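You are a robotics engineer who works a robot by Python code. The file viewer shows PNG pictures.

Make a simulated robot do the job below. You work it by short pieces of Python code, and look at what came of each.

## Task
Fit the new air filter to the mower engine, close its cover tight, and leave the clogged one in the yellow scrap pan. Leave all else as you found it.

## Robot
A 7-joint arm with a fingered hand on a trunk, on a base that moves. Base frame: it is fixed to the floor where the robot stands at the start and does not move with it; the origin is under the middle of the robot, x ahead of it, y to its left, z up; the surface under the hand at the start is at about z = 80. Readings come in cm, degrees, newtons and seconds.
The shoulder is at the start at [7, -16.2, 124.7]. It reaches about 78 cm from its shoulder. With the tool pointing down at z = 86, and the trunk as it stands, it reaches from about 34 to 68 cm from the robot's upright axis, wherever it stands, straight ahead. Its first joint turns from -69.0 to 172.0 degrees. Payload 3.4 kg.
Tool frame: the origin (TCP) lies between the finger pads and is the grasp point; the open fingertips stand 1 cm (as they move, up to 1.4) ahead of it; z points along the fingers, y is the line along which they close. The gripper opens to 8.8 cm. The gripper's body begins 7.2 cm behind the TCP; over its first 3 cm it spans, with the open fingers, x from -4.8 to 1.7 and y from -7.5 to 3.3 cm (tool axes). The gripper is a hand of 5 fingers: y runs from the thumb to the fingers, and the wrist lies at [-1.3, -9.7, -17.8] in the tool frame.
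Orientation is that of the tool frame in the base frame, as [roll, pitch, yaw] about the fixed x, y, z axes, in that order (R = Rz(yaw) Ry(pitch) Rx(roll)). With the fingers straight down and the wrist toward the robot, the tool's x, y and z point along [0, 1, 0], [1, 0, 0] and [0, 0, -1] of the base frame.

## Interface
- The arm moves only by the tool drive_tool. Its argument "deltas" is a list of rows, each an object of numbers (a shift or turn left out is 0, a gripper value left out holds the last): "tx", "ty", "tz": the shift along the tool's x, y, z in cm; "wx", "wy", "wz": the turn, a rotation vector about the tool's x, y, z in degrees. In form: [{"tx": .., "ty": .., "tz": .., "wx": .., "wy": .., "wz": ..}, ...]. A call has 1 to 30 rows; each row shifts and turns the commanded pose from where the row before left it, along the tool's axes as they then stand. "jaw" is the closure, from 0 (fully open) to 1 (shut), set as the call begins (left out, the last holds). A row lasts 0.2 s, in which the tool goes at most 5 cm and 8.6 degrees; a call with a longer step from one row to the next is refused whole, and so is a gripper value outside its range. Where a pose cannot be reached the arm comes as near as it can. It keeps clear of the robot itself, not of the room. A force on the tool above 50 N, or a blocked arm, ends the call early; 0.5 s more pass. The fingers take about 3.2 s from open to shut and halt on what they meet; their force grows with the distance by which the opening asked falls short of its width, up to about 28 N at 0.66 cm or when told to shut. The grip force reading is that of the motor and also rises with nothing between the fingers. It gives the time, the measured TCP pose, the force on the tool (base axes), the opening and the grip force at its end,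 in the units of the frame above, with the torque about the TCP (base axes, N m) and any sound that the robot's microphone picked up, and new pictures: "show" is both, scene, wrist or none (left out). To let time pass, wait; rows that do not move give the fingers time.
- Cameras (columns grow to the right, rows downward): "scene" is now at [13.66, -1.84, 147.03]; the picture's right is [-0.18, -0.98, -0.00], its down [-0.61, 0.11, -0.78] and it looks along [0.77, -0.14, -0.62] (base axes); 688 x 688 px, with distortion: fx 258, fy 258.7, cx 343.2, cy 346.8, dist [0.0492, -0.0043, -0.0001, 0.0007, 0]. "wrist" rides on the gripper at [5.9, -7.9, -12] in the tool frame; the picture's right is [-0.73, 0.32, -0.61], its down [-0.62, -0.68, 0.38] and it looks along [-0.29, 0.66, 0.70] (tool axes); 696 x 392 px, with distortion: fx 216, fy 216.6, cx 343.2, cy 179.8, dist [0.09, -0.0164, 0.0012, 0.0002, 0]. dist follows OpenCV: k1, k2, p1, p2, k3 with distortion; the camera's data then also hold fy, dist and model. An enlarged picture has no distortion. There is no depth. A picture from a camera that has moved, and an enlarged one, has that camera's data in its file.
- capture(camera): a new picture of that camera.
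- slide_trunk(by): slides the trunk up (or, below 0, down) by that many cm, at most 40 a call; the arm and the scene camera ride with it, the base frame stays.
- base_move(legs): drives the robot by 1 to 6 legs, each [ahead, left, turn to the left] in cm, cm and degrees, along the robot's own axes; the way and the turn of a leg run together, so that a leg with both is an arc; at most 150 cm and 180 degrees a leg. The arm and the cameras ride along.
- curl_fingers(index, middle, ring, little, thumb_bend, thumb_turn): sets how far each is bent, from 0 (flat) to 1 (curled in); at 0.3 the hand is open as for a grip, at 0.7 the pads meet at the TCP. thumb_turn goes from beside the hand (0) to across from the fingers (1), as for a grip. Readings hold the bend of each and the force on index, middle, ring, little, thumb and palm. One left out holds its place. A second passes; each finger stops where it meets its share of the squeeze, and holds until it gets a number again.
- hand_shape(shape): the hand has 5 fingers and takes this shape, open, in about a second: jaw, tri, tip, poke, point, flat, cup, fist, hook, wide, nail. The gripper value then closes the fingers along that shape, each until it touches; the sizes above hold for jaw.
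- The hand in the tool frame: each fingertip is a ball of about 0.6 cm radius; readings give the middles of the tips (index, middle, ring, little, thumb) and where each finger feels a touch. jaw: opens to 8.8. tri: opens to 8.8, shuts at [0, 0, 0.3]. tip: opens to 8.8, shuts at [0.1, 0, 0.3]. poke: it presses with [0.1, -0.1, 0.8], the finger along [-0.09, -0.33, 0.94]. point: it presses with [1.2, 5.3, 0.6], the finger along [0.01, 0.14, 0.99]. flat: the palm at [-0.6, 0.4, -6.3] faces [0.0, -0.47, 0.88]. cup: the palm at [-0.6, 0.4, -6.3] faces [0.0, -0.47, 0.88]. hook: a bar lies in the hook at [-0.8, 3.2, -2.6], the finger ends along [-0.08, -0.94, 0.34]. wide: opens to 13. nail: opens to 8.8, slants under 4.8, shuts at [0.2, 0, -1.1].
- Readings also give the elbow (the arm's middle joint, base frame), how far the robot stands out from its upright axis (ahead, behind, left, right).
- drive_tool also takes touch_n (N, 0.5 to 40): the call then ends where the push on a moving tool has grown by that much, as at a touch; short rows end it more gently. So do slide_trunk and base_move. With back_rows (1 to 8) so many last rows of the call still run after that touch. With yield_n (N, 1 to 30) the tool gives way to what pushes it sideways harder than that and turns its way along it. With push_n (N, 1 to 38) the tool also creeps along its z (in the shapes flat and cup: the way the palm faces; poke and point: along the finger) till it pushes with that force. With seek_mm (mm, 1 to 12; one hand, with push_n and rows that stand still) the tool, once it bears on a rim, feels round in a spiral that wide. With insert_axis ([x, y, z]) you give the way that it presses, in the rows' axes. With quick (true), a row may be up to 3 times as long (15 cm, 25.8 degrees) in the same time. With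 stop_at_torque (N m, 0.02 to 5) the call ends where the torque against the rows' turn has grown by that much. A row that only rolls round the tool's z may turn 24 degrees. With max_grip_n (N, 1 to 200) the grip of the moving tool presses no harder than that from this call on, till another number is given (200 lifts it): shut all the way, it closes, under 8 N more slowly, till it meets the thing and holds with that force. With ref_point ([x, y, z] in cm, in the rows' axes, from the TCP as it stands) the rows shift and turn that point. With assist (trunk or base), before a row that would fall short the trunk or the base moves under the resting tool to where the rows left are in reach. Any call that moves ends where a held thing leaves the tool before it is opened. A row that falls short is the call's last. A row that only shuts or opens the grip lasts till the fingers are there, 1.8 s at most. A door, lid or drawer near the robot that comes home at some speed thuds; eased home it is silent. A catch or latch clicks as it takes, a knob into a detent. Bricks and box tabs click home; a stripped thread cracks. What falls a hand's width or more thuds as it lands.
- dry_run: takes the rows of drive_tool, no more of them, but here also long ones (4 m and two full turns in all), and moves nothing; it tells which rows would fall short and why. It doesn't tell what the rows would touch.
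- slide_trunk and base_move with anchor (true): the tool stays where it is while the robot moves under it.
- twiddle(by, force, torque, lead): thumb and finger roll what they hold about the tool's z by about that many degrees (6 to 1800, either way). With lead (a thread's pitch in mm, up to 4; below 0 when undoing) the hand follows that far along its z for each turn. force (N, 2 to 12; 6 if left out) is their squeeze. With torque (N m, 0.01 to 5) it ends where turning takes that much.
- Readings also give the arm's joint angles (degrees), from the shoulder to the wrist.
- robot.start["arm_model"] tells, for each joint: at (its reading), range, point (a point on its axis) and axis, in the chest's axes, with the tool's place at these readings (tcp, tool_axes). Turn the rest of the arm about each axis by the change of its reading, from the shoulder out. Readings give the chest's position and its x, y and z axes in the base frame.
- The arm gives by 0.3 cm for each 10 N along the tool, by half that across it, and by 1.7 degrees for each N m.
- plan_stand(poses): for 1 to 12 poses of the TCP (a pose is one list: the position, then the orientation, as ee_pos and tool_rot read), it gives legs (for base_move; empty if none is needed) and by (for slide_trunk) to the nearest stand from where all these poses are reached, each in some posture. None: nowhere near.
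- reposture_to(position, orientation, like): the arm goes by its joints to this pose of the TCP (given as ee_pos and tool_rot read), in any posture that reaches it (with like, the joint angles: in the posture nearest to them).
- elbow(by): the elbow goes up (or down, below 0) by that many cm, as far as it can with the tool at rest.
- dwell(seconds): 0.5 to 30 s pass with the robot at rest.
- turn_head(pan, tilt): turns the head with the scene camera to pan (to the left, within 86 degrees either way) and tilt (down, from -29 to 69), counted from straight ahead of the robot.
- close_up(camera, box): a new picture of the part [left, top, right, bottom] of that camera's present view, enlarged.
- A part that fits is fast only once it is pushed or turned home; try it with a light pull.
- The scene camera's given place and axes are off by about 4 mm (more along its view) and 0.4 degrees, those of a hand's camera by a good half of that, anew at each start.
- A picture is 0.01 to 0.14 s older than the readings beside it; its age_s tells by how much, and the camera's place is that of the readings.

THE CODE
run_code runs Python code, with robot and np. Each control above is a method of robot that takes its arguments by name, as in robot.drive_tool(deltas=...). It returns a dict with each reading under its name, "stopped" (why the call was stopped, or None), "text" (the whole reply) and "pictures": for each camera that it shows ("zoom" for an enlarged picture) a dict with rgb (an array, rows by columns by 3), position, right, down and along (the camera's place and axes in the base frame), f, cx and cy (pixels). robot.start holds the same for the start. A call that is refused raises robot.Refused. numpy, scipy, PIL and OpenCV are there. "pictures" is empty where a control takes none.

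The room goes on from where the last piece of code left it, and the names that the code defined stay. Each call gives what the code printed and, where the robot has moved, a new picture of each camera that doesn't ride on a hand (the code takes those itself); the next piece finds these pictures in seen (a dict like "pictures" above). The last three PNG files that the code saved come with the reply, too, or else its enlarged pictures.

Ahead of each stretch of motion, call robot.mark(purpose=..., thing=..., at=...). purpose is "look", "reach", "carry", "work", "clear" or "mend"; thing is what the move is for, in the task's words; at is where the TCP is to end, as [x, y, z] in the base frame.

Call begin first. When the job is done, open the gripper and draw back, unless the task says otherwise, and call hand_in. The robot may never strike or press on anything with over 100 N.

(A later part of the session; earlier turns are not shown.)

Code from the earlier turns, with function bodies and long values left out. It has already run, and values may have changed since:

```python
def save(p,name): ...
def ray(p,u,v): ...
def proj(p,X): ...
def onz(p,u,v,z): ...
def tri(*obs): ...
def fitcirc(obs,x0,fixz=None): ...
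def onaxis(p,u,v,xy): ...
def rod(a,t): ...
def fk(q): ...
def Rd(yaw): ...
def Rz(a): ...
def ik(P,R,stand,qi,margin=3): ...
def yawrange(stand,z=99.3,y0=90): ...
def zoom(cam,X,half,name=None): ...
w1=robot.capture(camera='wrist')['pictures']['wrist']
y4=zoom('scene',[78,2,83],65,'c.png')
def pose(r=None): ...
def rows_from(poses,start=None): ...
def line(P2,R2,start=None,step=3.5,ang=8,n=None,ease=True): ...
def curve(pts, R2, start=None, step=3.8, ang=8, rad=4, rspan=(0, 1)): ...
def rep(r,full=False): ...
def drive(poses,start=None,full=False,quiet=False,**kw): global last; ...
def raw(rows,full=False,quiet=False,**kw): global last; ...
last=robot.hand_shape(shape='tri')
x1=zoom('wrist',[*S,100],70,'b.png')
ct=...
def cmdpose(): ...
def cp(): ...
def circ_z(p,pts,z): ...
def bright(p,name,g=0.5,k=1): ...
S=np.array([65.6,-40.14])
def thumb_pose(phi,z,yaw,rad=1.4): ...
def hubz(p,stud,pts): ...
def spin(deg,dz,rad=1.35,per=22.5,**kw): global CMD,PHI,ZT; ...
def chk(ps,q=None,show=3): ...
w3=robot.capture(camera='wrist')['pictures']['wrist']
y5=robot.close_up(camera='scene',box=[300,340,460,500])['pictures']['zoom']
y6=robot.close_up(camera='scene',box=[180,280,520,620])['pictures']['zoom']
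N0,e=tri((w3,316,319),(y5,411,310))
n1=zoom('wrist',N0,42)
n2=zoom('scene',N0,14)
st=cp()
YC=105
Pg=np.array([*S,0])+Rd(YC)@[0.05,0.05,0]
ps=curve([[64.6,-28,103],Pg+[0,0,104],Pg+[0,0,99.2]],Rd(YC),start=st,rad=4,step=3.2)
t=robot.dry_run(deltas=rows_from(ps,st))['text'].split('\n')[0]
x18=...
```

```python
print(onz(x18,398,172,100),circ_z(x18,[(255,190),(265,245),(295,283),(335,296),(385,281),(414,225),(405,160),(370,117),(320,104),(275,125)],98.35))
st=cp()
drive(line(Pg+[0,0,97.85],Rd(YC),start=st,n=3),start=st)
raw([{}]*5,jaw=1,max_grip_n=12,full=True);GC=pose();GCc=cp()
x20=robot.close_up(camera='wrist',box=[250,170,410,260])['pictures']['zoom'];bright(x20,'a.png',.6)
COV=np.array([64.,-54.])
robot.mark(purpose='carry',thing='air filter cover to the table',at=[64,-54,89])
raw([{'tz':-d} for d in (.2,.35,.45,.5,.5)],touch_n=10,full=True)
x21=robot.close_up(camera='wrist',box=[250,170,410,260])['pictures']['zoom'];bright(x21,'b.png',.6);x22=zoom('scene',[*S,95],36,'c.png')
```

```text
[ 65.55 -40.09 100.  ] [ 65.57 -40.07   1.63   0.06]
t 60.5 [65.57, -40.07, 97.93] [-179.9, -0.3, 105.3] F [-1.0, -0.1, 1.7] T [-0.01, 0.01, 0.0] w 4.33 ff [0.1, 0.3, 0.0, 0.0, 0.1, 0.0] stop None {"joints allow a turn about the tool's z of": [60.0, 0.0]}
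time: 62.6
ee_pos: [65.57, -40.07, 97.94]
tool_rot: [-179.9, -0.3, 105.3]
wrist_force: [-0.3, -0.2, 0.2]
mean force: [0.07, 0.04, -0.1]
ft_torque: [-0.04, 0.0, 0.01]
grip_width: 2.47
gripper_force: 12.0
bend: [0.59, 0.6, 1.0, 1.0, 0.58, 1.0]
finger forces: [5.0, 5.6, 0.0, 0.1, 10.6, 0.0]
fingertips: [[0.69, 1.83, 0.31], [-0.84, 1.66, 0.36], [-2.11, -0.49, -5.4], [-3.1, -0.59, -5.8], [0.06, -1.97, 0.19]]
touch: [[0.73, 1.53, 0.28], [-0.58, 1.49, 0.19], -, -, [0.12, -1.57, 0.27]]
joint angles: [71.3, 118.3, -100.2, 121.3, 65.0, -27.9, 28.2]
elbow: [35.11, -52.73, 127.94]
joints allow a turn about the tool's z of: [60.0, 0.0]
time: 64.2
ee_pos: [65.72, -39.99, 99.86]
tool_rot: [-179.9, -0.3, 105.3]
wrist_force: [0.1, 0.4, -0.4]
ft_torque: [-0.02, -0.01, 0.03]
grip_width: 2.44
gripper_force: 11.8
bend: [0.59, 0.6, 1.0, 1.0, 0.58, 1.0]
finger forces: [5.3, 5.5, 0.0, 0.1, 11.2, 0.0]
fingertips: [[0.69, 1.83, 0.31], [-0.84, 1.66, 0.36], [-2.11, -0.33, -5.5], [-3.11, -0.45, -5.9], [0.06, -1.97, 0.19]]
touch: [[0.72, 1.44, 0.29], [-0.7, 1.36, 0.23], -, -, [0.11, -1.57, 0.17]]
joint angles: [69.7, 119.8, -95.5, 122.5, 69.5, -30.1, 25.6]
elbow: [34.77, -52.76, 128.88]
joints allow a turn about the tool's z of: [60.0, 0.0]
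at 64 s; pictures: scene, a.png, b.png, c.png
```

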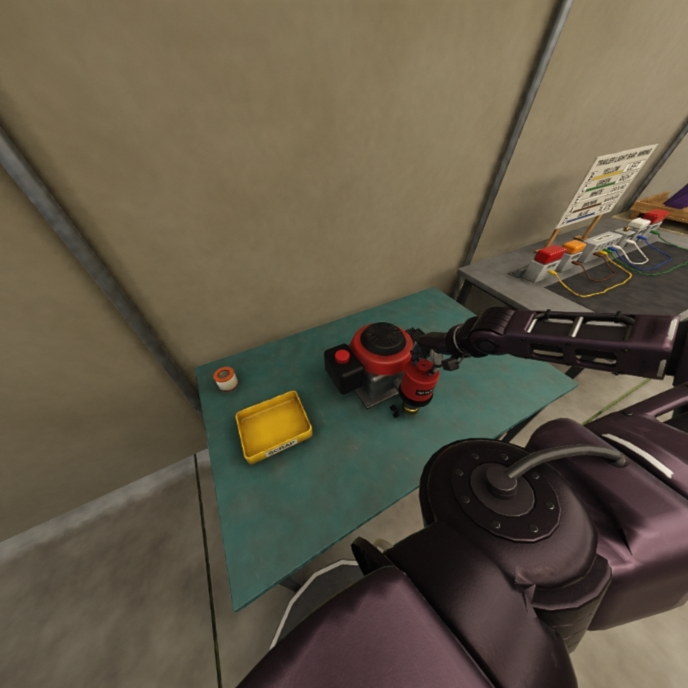

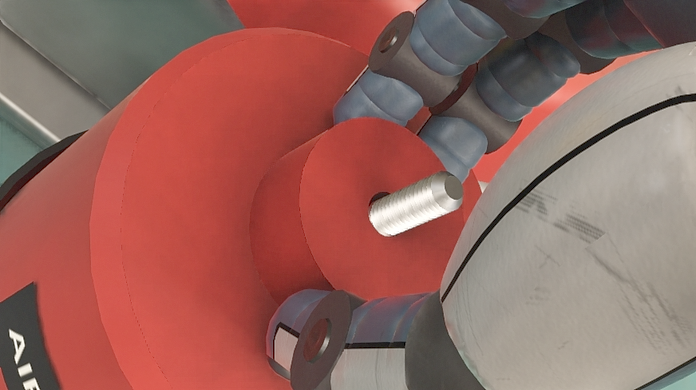

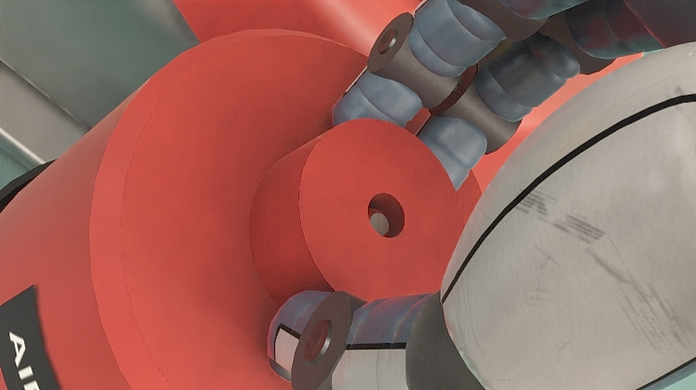

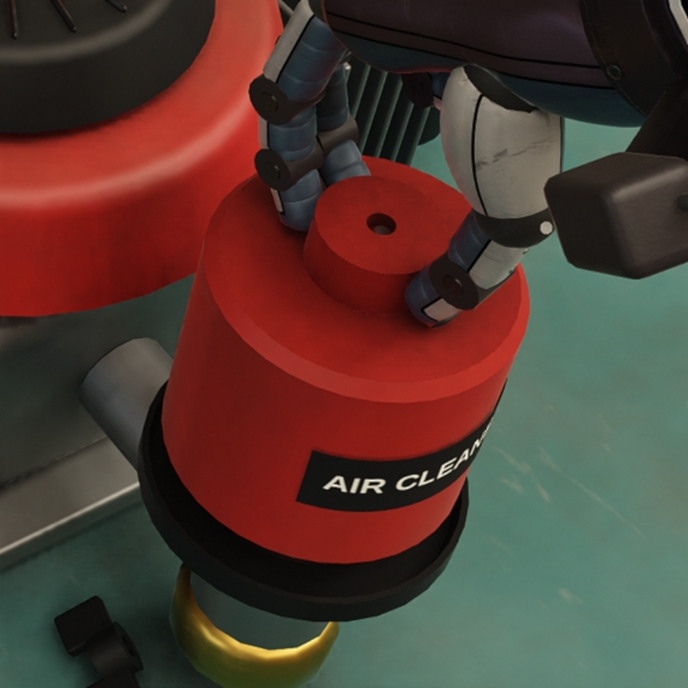

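```python
def circ_axis(p,pts,xy,zr=(80,112)):
    zs=np.arange(*zr,.02);e=[np.linalg.norm(circ_z(p,pts,z)[:2]-xy) for z in zs];z=zs[np.argmin(e)]
    return round(float(z),2),circ_z(p,pts,z)
hx=onz(x22,381,224,100.27);print(hx)
print('skirt',circ_axis(x22,[(163,445),(185,500),(230,539),(290,559),(350,562),(410,546),(452,508)],hx[:2]))
print('rim',circ_axis(x22,[(140,450),(160,515),(215,565),(290,592),(360,593),(420,570),(460,525)],hx[:2]))
st=cp()
ps=line([st[0][0]-.05,st[0][1],110.3],st[1],start=st,step=1.6)
t=robot.dry_run(deltas=rows_from(ps,st))['text'].split('\n')[0];print(t)
if t.startswith('every'):
    drive(ps,start=st)
    x21=robot.close_up(camera='wrist',box=[250,170,410,260])['pictures']['zoom'];bright(x21,'b.png',.6);x23=zoom('scene',[*S,98],50,'c.png')
```

```text
[ 65.31 -39.62 100.27]
skirt (91.38, array([ 65.37, -39.55,   3.96,   0.11]))
rim (90.5, array([ 65.38, -39.53,   4.35,   0.08]))
every row is in reach
t 66.1 [65.64, -40.34, 110.24] [-179.7, 0.1, 104.9] F [-0.1, 0.0, -1.1] T [-0.01, 0.0, -0.01] w 2.44 ff [5.6, 5.6, 0.0, 0.0, 10.8, 0.1] stop None {'touch': [[0.63, 1.53, 0.3], [-0.7, 1.41, 0.28], None, None, [0.07, -1.51, 0.25]], "joints allow a turn about the tool's z of": [180.0, -70.0]}
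at 66 s; pictures: scene, b.png, c.png
```

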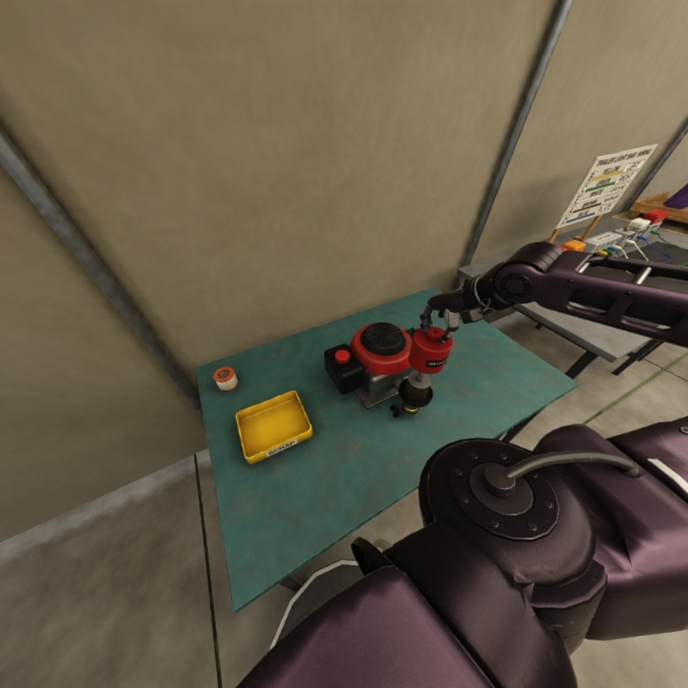

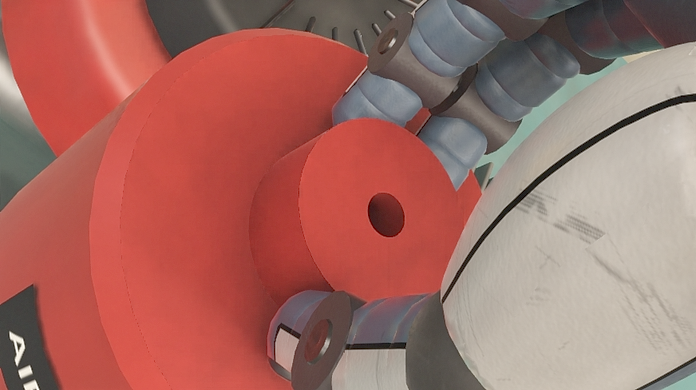

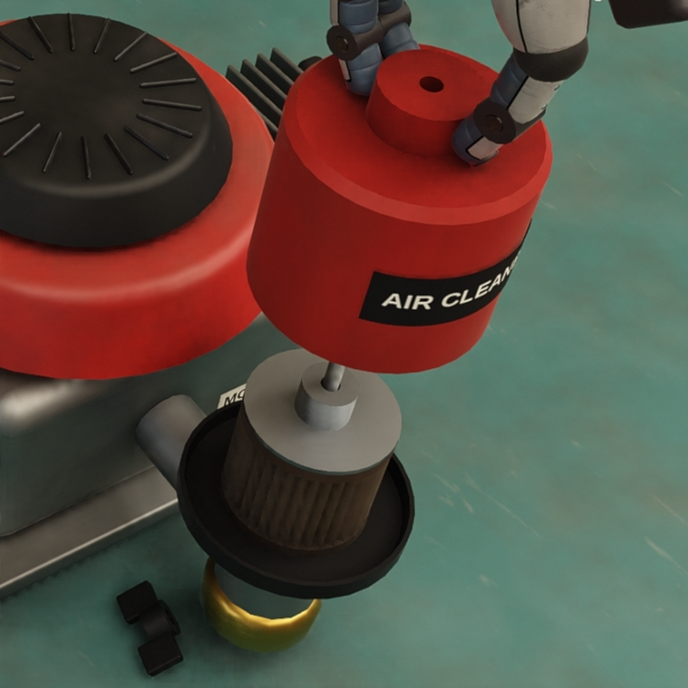

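```python
def safe(ps,st):
    t=robot.dry_run(deltas=rows_from(ps,st))['text'].split('\n')[0]
    if not t.startswith('every'): raise Exception(t)
def go(ps,st,**kw):
    safe(ps,st);drive(ps,start=st,**kw)
    if last['stopped']: raise Exception(last['stopped'])
st=cp()
ps=curve([[*COV,110.3],[*COV,89.8]],Rd(YC),start=st,rad=7,step=2.8)
go(ps,st)
raw([{'tz':d} for d in [.25,.25,.2]+[.14]*10],touch_n=3.5,full=True)
x21=robot.close_up(camera='wrist',box=[250,170,410,260])['pictures']['zoom'];bright(x21,'a.png',.6);x24=zoom('scene',[*S,94],34,'b.png');x25=zoom('scene',[*COV,84],40,'c.png')
```

```text
t 69.4 [64.08, -54.09, 89.79] [-179.8, 0.1, 104.9] F [-0.1, -0.3, -1.3] T [-0.02, -0.01, -0.02] w 2.48 ff [6.1, 5.1, 0.0, 0.1, 11.2, 0.1] stop None {'touch': [[0.66, 1.43, 0.4], [-0.6, 1.27, 0.34], None, None, [0.11, -1.74, 0.19]], "joints allow a turn about the tool's z of": [10.0, -60.0]}
time: 72.1
ee_pos: [63.91, -54.06, 88.33]
tool_rot: [-179.8, 0.1, 104.9]
wrist_force: [-0.5, 0.7, -0.7]
ft_torque: [-0.07, 0.01, 0.0]
grip_width: 2.27
gripper_force: 12.4
bend: [0.6, 0.6, 1.0, 1.0, 0.59, 1.0]
finger forces: [5.7, 5.3, 0.0, 0.0, 10.8, 0.1]
fingertips: [[0.83, 1.7, 0.29], [-0.71, 1.67, 0.39], [-2.11, -0.33, -5.5], [-3.13, -0.46, -5.99], [-0.04, -1.96, 0.29]]
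touch: [[0.77, 1.45, 0.29], [-0.57, 1.41, 0.41], -, -, [0.01, -1.61, 0.32]]
joint angles: [101.1, 121.4, -130.6, 86.8, 112.1, -26.1, -40.8]
elbow: [33.11, -52.5, 120.03]
joints allow a turn about the tool's z of: [10.0, -50.0]
stopped in row 11: the force on the tool changed by as much as was asked; the commanded pose now lies on the row's line, as far along as the tool got
at 72 s; pictures: scene, a.png, b.png, c.png
```

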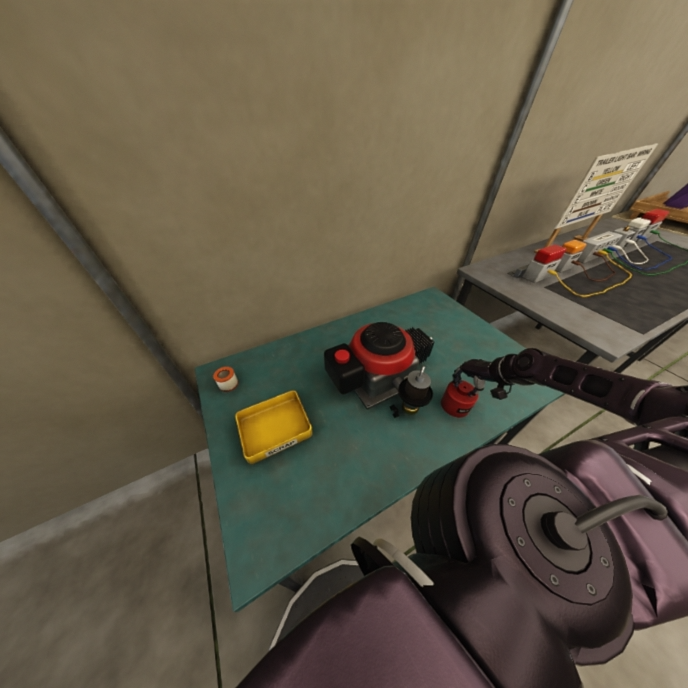

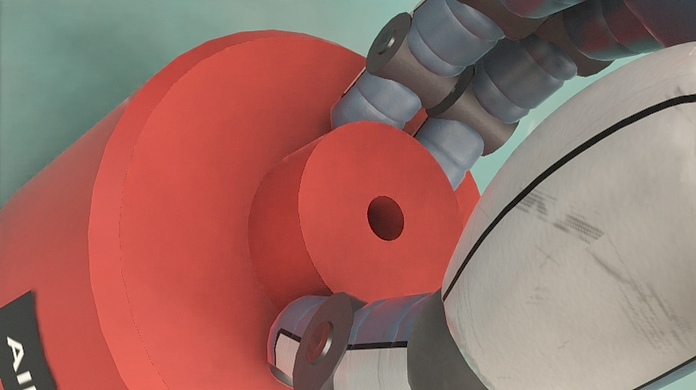

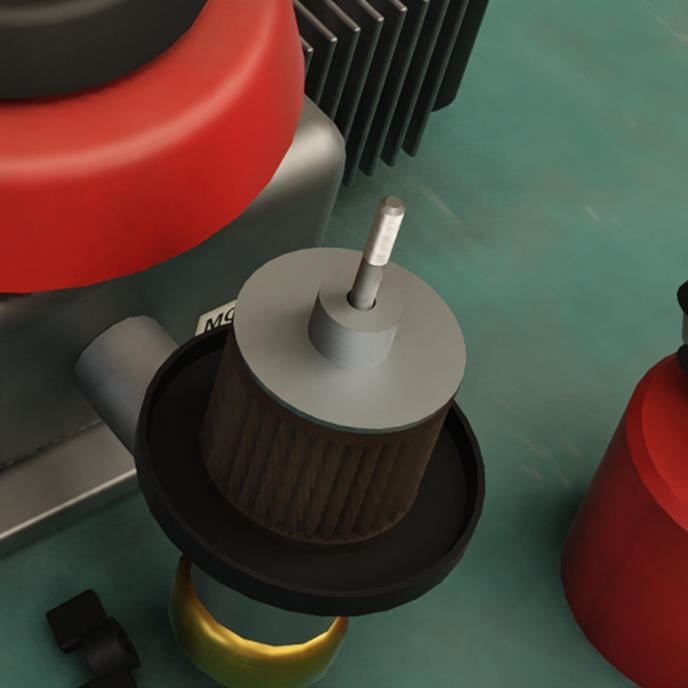

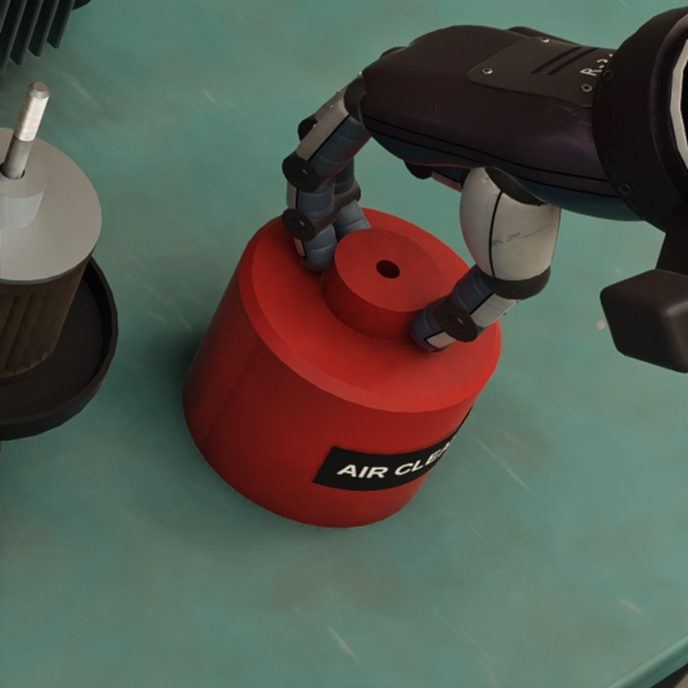

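```python
PCOV=pose();PCOVc=cp();xcov=x21
sx=onz(x24,393,202,100.0);print(sx)
print('knob top',circ_axis(x24,[(318,293),(328,318),(355,332),(385,328),(403,305),(335,268)],sx[:2]),onaxis(x24,361,299,sx[:2]))
print('plate',circ_axis(x24,[(234,320),(250,370),(300,412),(370,428),(430,412),(465,362),(450,305),(410,268),(330,248),(265,265)],sx[:2]))
print('filter base',circ_axis(x24,[(202,460),(225,510),(275,545),(330,551),(385,535),(415,500)],sx[:2]))
robot.mark(purpose='clear',thing='air filter cover',at=[64,-54,93])
raw([{}]*3,jaw=0.52)
robot.mark(purpose='reach',thing='plate on the clogged filter',at=[65.6,-40.1,96.1])
st=cp();S=np.array([65.58,-40.1]);Pg=np.array([*S,0])+Rd(YC)@[0.05,0.08,0]
ps=curve([[64,-54,95],[65,-47,103.5],Pg+[0,0,103.5],Pg+[0,0,98]],Rd(YC),start=st,rad=4,step=3.2)
go(ps,st)
x26=zoom('wrist',[*S,96.5],70);bright(x26,'a.png',.7);x27=zoom('scene',[*S,96],30,'c.png')
```

```text
[ 65.3 -39.7 100. ]
knob top (96.42, array([ 65.33, -39.67,   1.02,   0.04])) [ 65.3  -39.7   96.45]
plate (95.06, array([ 65.3 , -39.7 ,   2.78,   0.07]))
filter base (89.72, array([ 65.29, -39.7 ,   2.73,   0.07]))
t 73.6 [63.87, -53.95, 88.17] [-179.8, 0.1, 104.9] F [-0.5, 1.5, 0.3] T [-0.01, 0.01, 0.01] w 4.32 ff [0.0, 0.2, 0.0, 0.0, 0.0, 0.0] stop None {'mean force': [0.07, -0.46, 0.1], "joints allow a turn about the tool's z of": [10.0, -50.0]}
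t 76.2 [65.53, -40.05, 97.98] [180.0, -0.2, 104.9] F [-1.0, 0.0, -0.4] T [-0.03, -0.02, -0.01] w 4.33 ff [0.1, 0.1, 0.0, 0.1, 0.0, 0.1] stop None {"joints allow a turn about the tool's z of": [60.0, 0.0]}
at 76 s; pictures: scene, a.png, c.png
```

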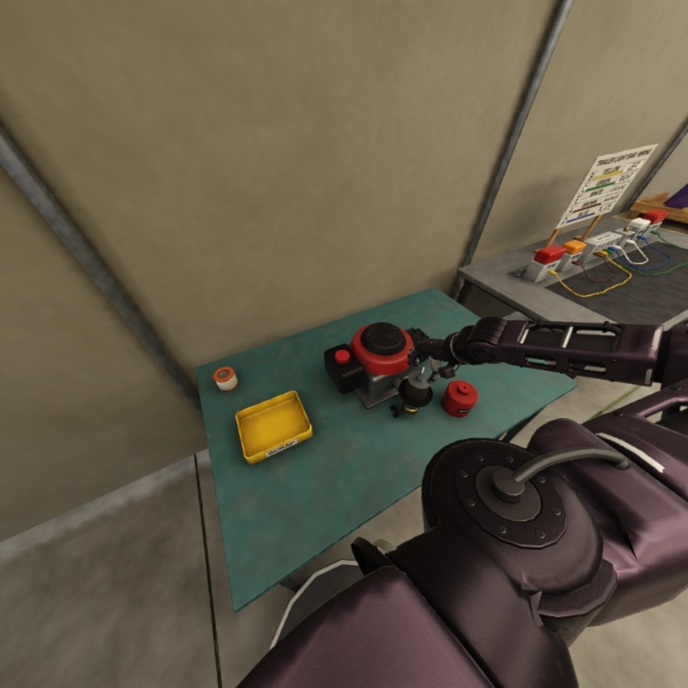

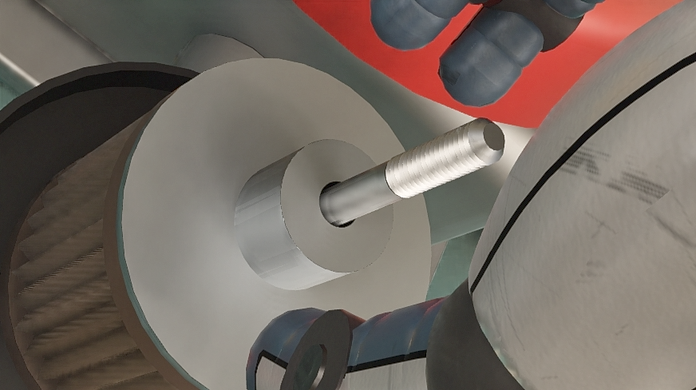

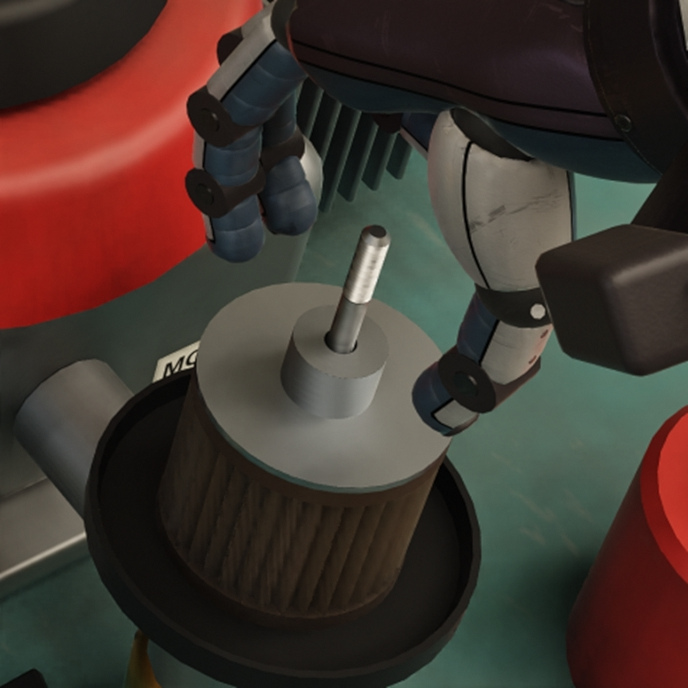

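```python
sw=onz(x26,494,137,100);print(sw,circ_axis(x26,[(123,215),(135,150),(175,93),(230,62),(290,62),(345,88),(400,148),(429,220),(140,300),(180,365)],sw[:2]))
st=cp()
ps=line(Pg+[0,0,96.08],Rd(YC),start=st,n=4)
drive(ps,start=st,jaw=0.64)
raw([{}]*5,jaw=1,max_grip_n=8,full=True);GP=pose();GPc=cp()
def wz(name=None,g=.7,box=[250,170,410,260]):
    p=robot.close_up(camera='wrist',box=box)['pictures']['zoom']
    if name: bright(p,name,g)
    return p
x28=wz('a.png')
PLT=np.array([63.,-23.])
robot.mark(purpose='carry',thing='plate to the table',at=[63,-23,81.2])
raw([{'tz':-d} for d in (.2,.35,.45,.5,.5,.5)],touch_n=8,full=True)
x29=wz('b.png');x30=zoom('scene',[*S,96],30,'c.png')
```

```text
[ 65.47 -40.08 100.  ] (94.96, array([ 65.47, -40.09,   2.78,   0.04]))
t 77.5 [65.67, -39.99, 95.99] [179.9, -0.2, 104.9] F [-0.8, 0.0, 1.2] T [0.02, 0.02, 0.02] w 3.22 ff [0.0, 0.8, 0.1, 0.1, 0.7, 0.0] stop None {'touch': [None, [-1.12, 2.08, 1.0], None, None, [0.28, -2.38, 1.05]], "joints allow a turn about the tool's z of": [60.0, 0.0]}
time: 79.6
ee_pos: [65.62, -40.03, 95.99]
tool_rot: [180.0, -0.2, 104.9]
wrist_force: [0.2, -0.1, 1.0]
mean force: [-0.18, -0.05, 1.49]
ft_torque: [0.0, 0.03, -0.02]
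grip_width: 1.5
gripper_force: 6.1
bend: [0.65, 0.64, 1.0, 1.0, 0.63, 1.0]
finger forces: [2.1, 3.8, 0.1, 0.1, 7.8, 0.1]
fingertips: [[0.64, 1.22, 0.31], [-0.73, 1.35, 0.32], [-2.0, -0.46, -5.32], [-3.12, -0.62, -5.85], [0.02, -1.36, 0.15]]
touch: [[0.35, 0.9, 0.31], [-0.62, 0.82, 0.32], -, -, [0.06, -1.18, 0.42]]
joint angles: [74.6, 116.9, -106.1, 120.3, 58.5, -26.6, 32.8]
elbow: [35.62, -52.66, 127.02]
joints allow a turn about the tool's z of: [60.0, 0.0]
time: 81.4
ee_pos: [65.55, -40.01, 98.6]
tool_rot: [180.0, -0.2, 104.9]
wrist_force: [-0.2, 0.3, -0.9]
ft_torque: [-0.03, 0.0, 0.0]
grip_width: 1.49
gripper_force: 5.9
bend: [0.66, 0.64, 1.0, 1.0, 0.63, 1.0]
finger forces: [2.1, 3.7, 0.1, 0.0, 5.2, 0.0]
fingertips: [[0.64, 1.22, 0.31], [-0.73, 1.35, 0.32], [-2.09, -0.4, -5.45], [-3.18, -0.37, -5.91], [0.02, -1.36, 0.15]]
touch: [[0.46, 0.76, 0.25], [-0.6, 0.88, 0.31], -, -, [-0.04, -1.0, 0.38]]
joint angles: [73.2, 119.1, -99.9, 122.2, 65.4, -30.0, 28.1]
elbow: [34.47, -52.87, 127.85]
joints allow a turn about the tool's z of: [60.0, 0.0]
at 81 s; pictures: scene, a.png, b.png, c.png
```

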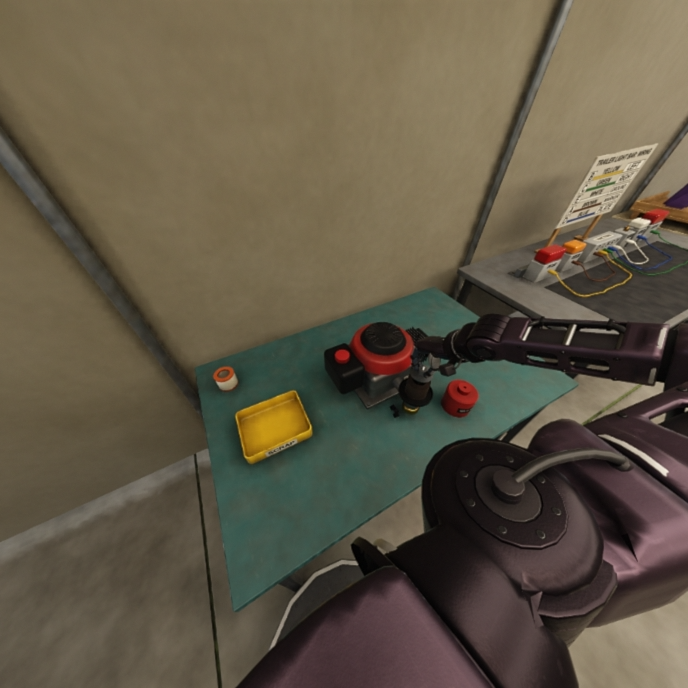

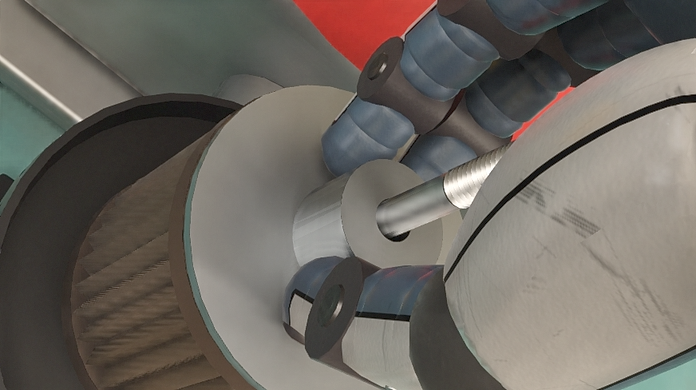

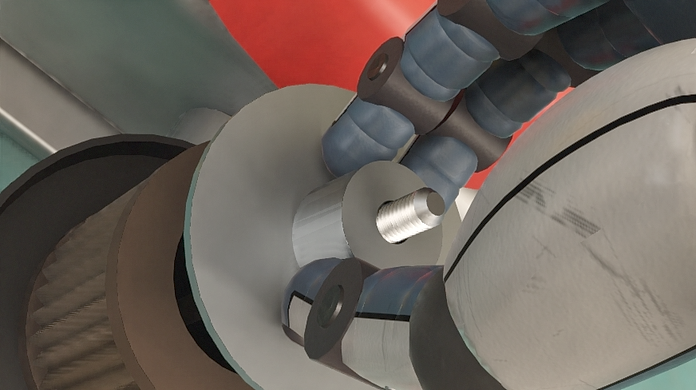

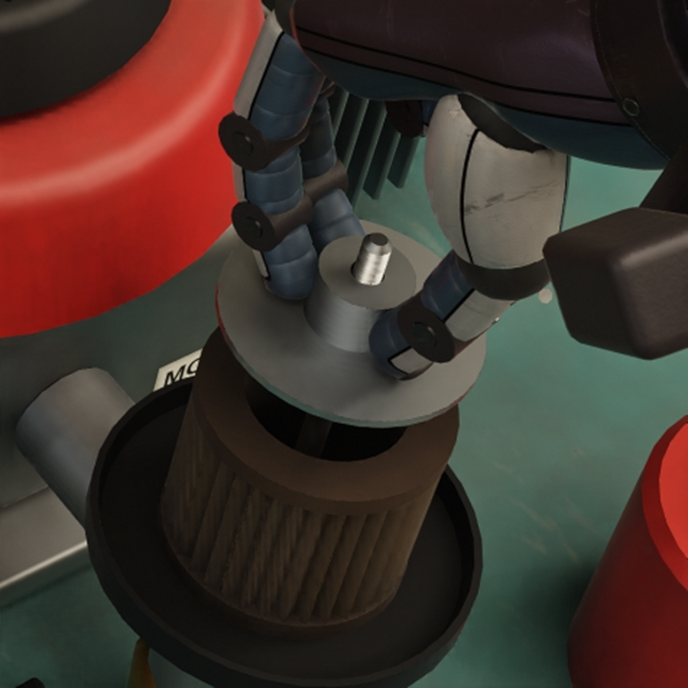

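```python
st=cp()
ps=line([*st[0][:2],101.6],st[1],start=st,n=3,ease=False)
ps+=curve([[*st[0][:2],104.2],[64.8,-29.5,103],[63.5,-23.5,93],[*PLT,86],[*PLT,82.4]],Rd(115),start=ps[-1],rad=5,step=2.6)
go(ps,st)
x29=wz('a.png')
raw([{'tz':d} for d in [.25,.25,.2]+[.14]*9],touch_n=3.5,full=True)
xplt=wz('b.png');x31=zoom('scene',pose()[0],30,'c.png')
```

```text
t 85.7 [62.97, -23.07, 82.49] [179.8, -0.1, 115.1] F [0.1, -0.1, -0.2] T [-0.01, 0.0, -0.01] w 1.55 ff [2.0, 3.7, 0.1, 0.0, 4.8, 0.1] stop None {'touch': [[0.42, 0.79, 0.25], [-0.59, 0.85, 0.3], None, None, [-0.07, -0.99, 0.22]], "joints allow a turn about the tool's z of": [70.0, -310.0]}
time: 87.5
ee_pos: [63.0, -22.9, 81.65]
tool_rot: [179.9, -0.1, 115.1]
wrist_force: [-0.5, 0.4, 1.5]
ft_torque: [-0.02, 0.02, 0.01]
grip_width: 1.43
gripper_force: 6.6
bend: [0.66, 0.64, 1.0, 1.0, 0.63, 1.0]
finger forces: [1.9, 4.3, 0.0, 0.1, 7.6, 0.0]
fingertips: [[0.72, 1.11, 0.27], [-0.76, 1.28, 0.38], [-2.11, -0.4, -5.51], [-3.18, -0.37, -5.91], [0.02, -1.36, 0.15]]
touch: [[0.43, 0.78, 0.38], [-0.63, 0.9, 0.33], -, -, [0.03, -1.18, 0.33]]
joint angles: [59.7, 77.9, -119.9, 120.0, -9.9, -42.4, 104.3]
elbow: [52.3, -45.42, 118.75]
joints allow a turn about the tool's z of: [70.0, -310.0]
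stopped in row 7: the force on the tool changed by as much as was asked; the commanded pose now lies on the row's line, as far along as the tool got
at 88 s; pictures: scene, a.png, b.png, c.png
```

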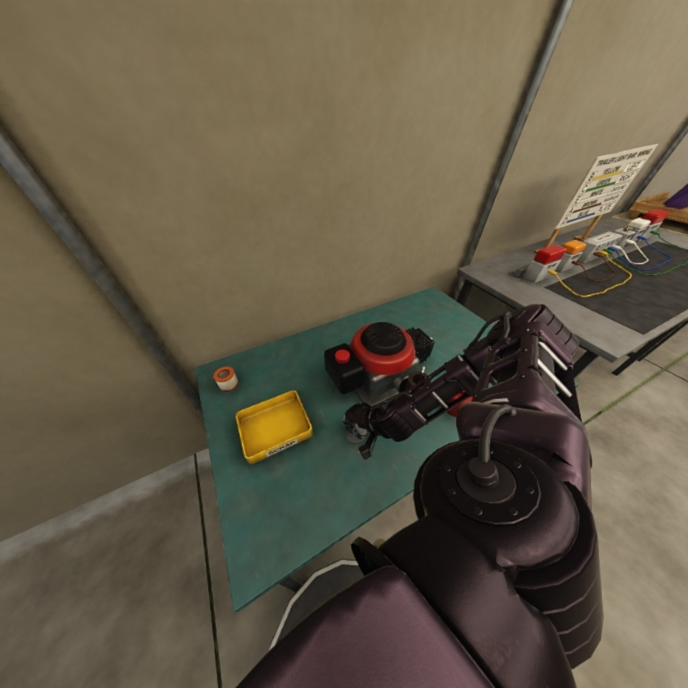

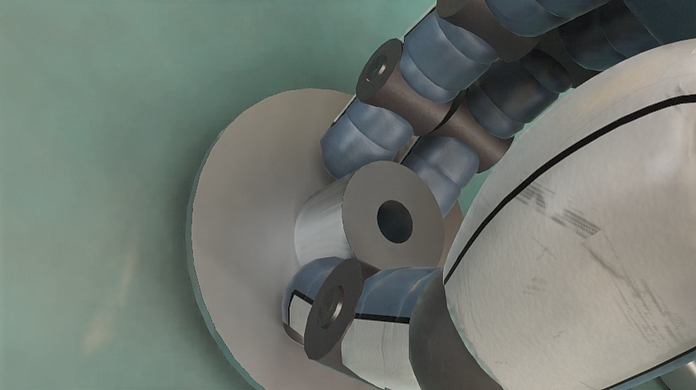

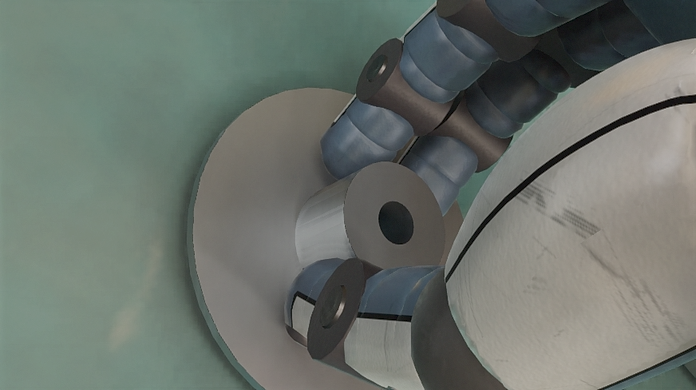

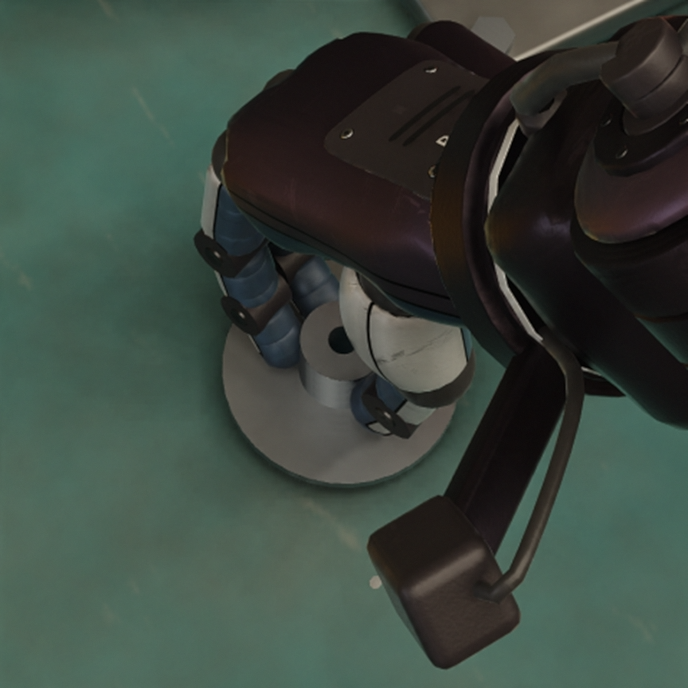

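```python
PPLT=pose();PPLTc=cp()
print('shroud',circ_axis(x23,[(0,368),(90,379),(180,365),(250,325)],np.array([79.8,-35.7])))
robot.mark(purpose='clear',thing='plate',at=[63,-23,86])
raw([{}]*2,jaw=0.62)
robot.mark(purpose='reach',thing='clogged air filter',at=[65.55,-40.1,94])
st=cp();YF=122;S=np.array([65.55,-40.1])
ps=curve([[63.2,-23,92],[64.8,-29,103.5],[*S,104],[*S,97.5]],Rd(YF),start=st,rad=4,step=3.5)
go(ps,st,jaw=0.2)
x32=zoom('wrist',[*S,95],100);bright(x32,'a.png',.7);x33=zoom('scene',[*S,95],36,'c.png')
print(last['fingertips'])
```

```text
shroud (92.68, array([ 79.81, -35.7 ,   9.65,   0.02]))
t 89.3 [62.99, -22.94, 81.63] [179.8, -0.1, 115.1] F [0.3, -0.2, 0.1] T [-0.04, -0.05, 0.01] w 3.0 ff [0.0, 0.0, 0.0, 0.0, 0.1, 0.0] stop None {'mean force': [-0.04, -0.31, 1.11], "joints allow a turn about the tool's z of": [70.0, -310.0]}
t 92.5 [65.58, -40.0, 97.53] [180.0, 0.0, 122.2] F [0.1, -0.3, 0.2] T [-0.02, -0.02, 0.0] w 7.1 ff [0.0, 0.0, 0.0, 0.1, 0.0, 0.1] stop None {"joints allow a turn about the tool's z of": [0.0, -80.0]}
[[0.69, 4.07, 0.31], [-0.62, 4.04, 0.25], [-2.09, -0.51, -4.6], [-3.02, -0.73, -5.22], [0.04, -4.15, 0.36]]
at 93 s; pictures: scene, a.png, c.png
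```

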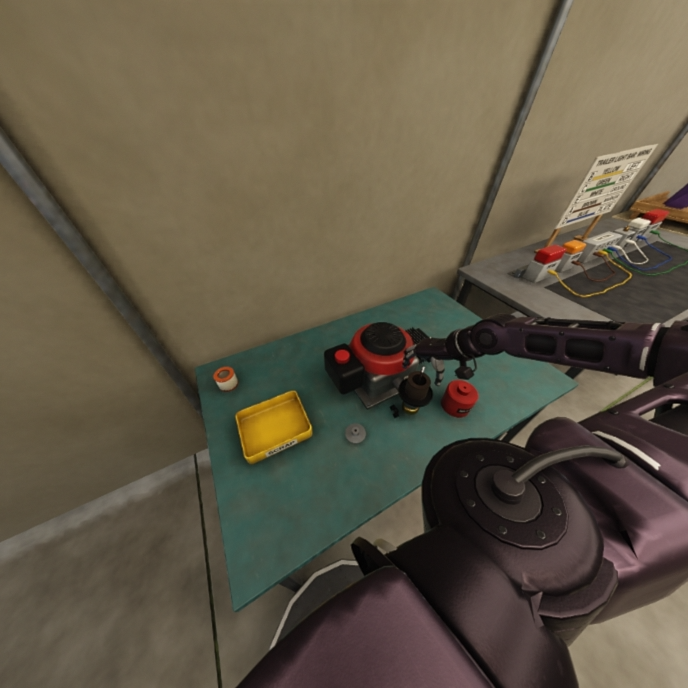

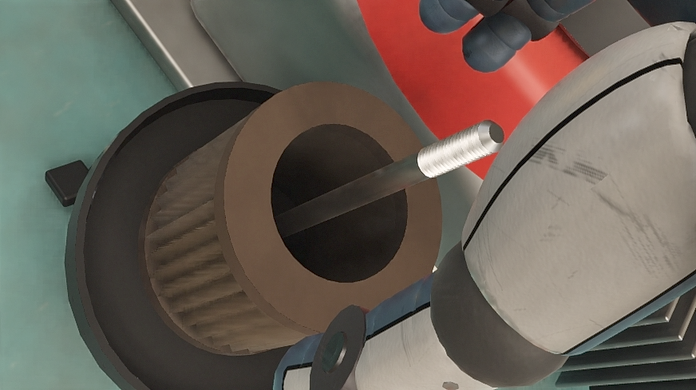

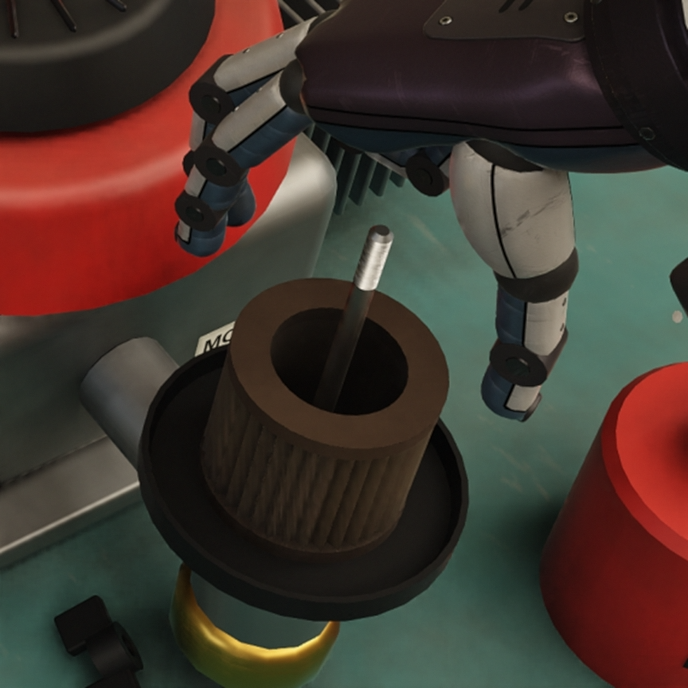

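```python
sw=onz(x32,495,133,100);print(sw,circ_axis(x32,[(272,190),(285,147),(325,124),(370,137),(400,175),(407,225),(385,268),(345,283),(300,265),(279,232)],sw[:2]))
st=cp()
ps=line([*S,94.2],Rd(YF),start=st,n=6)
drive(ps,start=st,jaw=0.25,touch_n=6)
if last['stopped']: raise Exception('touch')
raw([{}]*5,jaw=1,max_grip_n=10,full=True);GF=pose()
x34=wz('a.png',box=[220,150,440,274])
PAN=np.array([70.8,-2.6])
robot.mark(purpose='carry',thing='clogged air filter to the yellow scrap pan',at=[70.8,-2.6,85])
raw([{'tz':-d} for d in (.2,.35,.45,.5,.5,.5)],touch_n=15,full=True)
x35=wz('b.png',box=[220,150,440,274]);x36=zoom('scene',[*S,94],36,'c.png')
print('pan',tri((y4,240,403),(w1,203,201)),tri((y4,548,282),(w1,271,273)),tri((y4,633,485),(w1,185,366)),tri((y4,294,632),(w1,85,269)))
```

```text
[ 65.67 -40.11 100.  ] (94.74, array([ 65.66, -40.16,   1.79,   0.03]))
t 94.4 [65.49, -40.33, 94.28] [180.0, 0.0, 122.2] F [-0.4, -0.5, -0.6] T [0.02, -0.01, -0.02] w 6.73 ff [0.1, 0.0, 0.0, 0.0, 0.1, 0.0] stop None {"joints allow a turn about the tool's z of": [0.0, 0.0]}
time: 97.1
ee_pos: [65.55, -40.17, 94.03]
tool_rot: [180.0, 0.0, 122.2]
wrist_force: [0.4, -0.2, 0.4]
mean force: [0.26, 0.14, -0.11]
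ft_torque: [0.03, -0.02, 0.0]
grip_width: 4.96
gripper_force: 10.0
bend: [0.46, 0.47, 1.0, 1.0, 0.49, 1.0]
finger forces: [3.4, 5.7, 0.1, 0.1, 9.0, 0.0]
fingertips: [[0.76, 3.22, 0.45], [-0.7, 3.1, 0.33], [-1.97, -0.61, -5.3], [-2.98, -0.67, -5.83], [-0.01, -2.98, 0.28]]
touch: [[0.73, 2.85, 0.42], [-0.56, 2.76, 0.24], -, -, [-0.02, -2.65, 0.34]]
joint angles: [72.7, 114.3, -107.8, 112.2, 95.9, -19.8, -17.5]
elbow: [37.02, -52.45, 126.8]
joints allow a turn about the tool's z of: [0.0, 0.0]
time: 98.7
ee_pos: [65.46, -40.24, 96.72]
tool_rot: [180.0, 0.0, 122.2]
wrist_force: [-0.5, -0.5, -1.0]
ft_torque: [0.02, -0.01, -0.02]
grip_width: 4.96
gripper_force: 9.7
bend: [0.46, 0.47, 1.0, 1.0, 0.49, 1.0]
finger forces: [3.4, 5.7, 0.1, 0.1, 9.1, 0.0]
fingertips: [[0.76, 3.22, 0.45], [-0.7, 3.1, 0.33], [-2.07, -0.58, -5.5], [-3.18, -0.5, -5.96], [-0.01, -2.98, 0.28]]
touch: [[0.76, 2.81, 0.37], [-0.69, 2.8, 0.26], -, -, [-0.01, -2.58, 0.36]]
joint angles: [73.3, 117.0, -102.9, 114.4, 96.6, -25.2, -16.9]
elbow: [35.98, -52.59, 127.04]
joints allow a turn about the tool's z of: [0.0, -80.0]
pan (array([75.72,  6.96, 83.43]), [0.01, 0.01]) (array([79.38, -9.3 , 82.83]), [0.09, 0.09]) (array([ 65.58, -11.57,  84.03]), [0.11, 0.11]) (array([62.54,  4.22, 84.37]), [0.09, 0.09])
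at 99 s; pictures: scene, a.png, b.png, c.png
```

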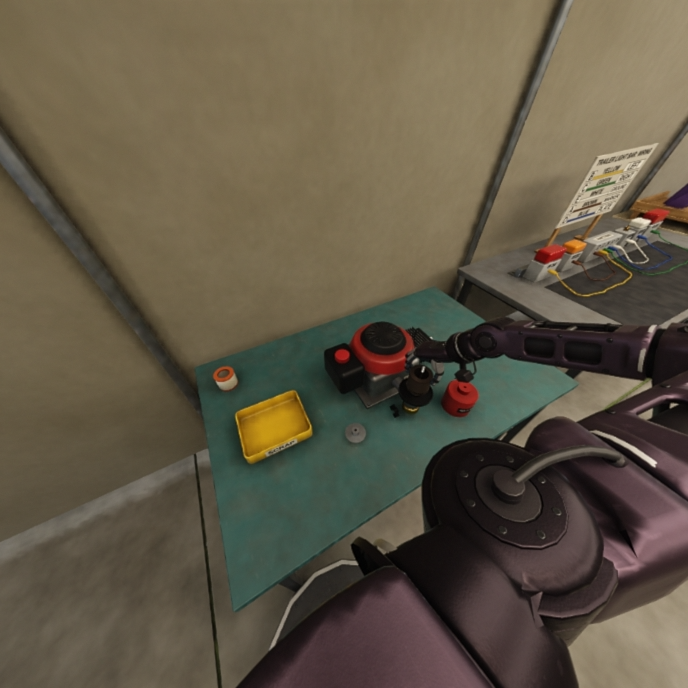

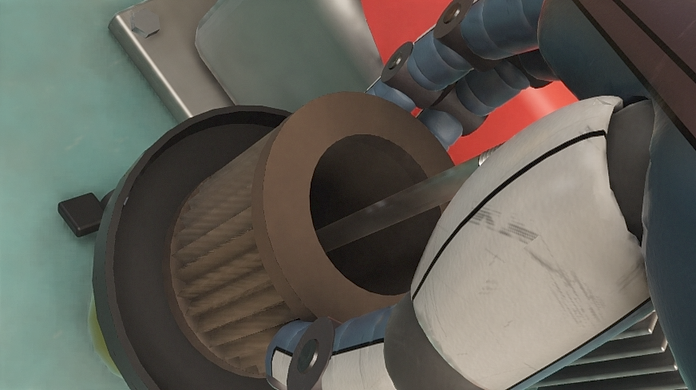

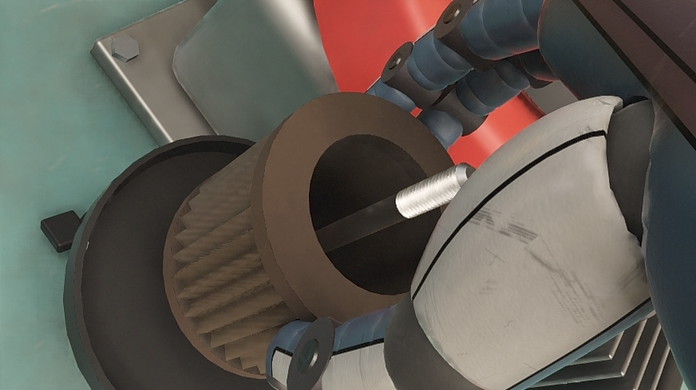

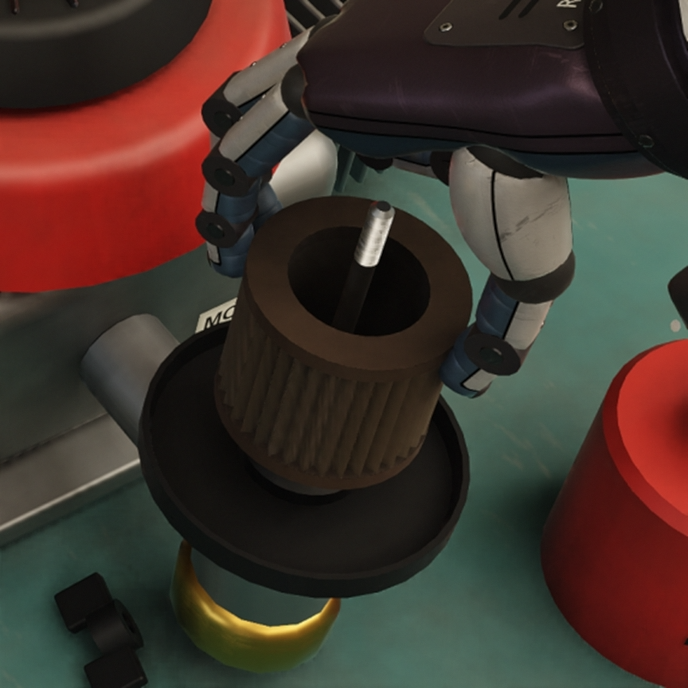

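```python
st=cp()
ps=curve([[*st[0][:2],108.5],[67,-28,106.5],[70.5,-4,95],[*PAN,89],[*PAN,86]],Rd(122),start=st,rad=3.5,step=3.2)
print(np.array([p for p,_ in ps])[:8])
go(ps,st)
raw([{'tz':d} for d in [.25,.25,.2]+[.14]*9],touch_n=3.5)
x37=zoom('scene',[*S,93],32);bright(x37,'a.png',.6)
x38=zoom('wrist',[89.4,10.25,83],60,'b.png');x39=zoom('scene',[75,0,84],70,'c.png')
```

```text
[[ 65.54 -40.11  97.77]
 [ 65.54 -40.11  99.9 ]
 [ 65.54 -40.11 102.94]
 [ 65.55 -40.03 105.97]
 [ 65.79 -38.07 107.97]
 [ 66.15 -35.08 107.67]
 [ 66.51 -32.1  107.18]
 [ 66.87 -29.14 106.57]]
t 103.9 [70.72, -2.53, 85.84] [-179.9, 0.0, 122.2] F [0.4, -0.9, -0.5] T [-0.01, 0.02, 0.0] w 4.95 ff [3.3, 5.3, 0.0, 0.0, 8.9, 0.0] stop None {'touch': [[0.69, 2.78, 0.38], [-0.56, 2.8, 0.3], None, None, [-0.04, -2.64, 0.31]], "joints allow a turn about the tool's z of": [30.0, -40.0]}
t 106.1 [70.84, -2.6, 85.0] [179.9, 0.0, 121.9] F [-0.5, 0.3, -0.6] T [0.02, 0.02, 0.0] w 4.94 ff [3.7, 5.3, 0.0, 0.0, 9.1, 0.1] stop stopped in row 8: the force on the tool changed by as much as was asked; the commanded pose now lies on the row's line, as far along as the tool got {'touch': [[0.74, 2.83, 0.42], [-0.59, 2.76, 0.28], None, None, [0.08, -2.53, 0.3]], "joints allow a turn about the tool's z of": [30.0, -40.0], 'stopped in row 8': "the force on the tool changed by as much as was asked; the commanded pose now lies on the row's line, as far along as the tool got"}
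at 106 s; pictures: scene, a.png, b.png, c.png
```

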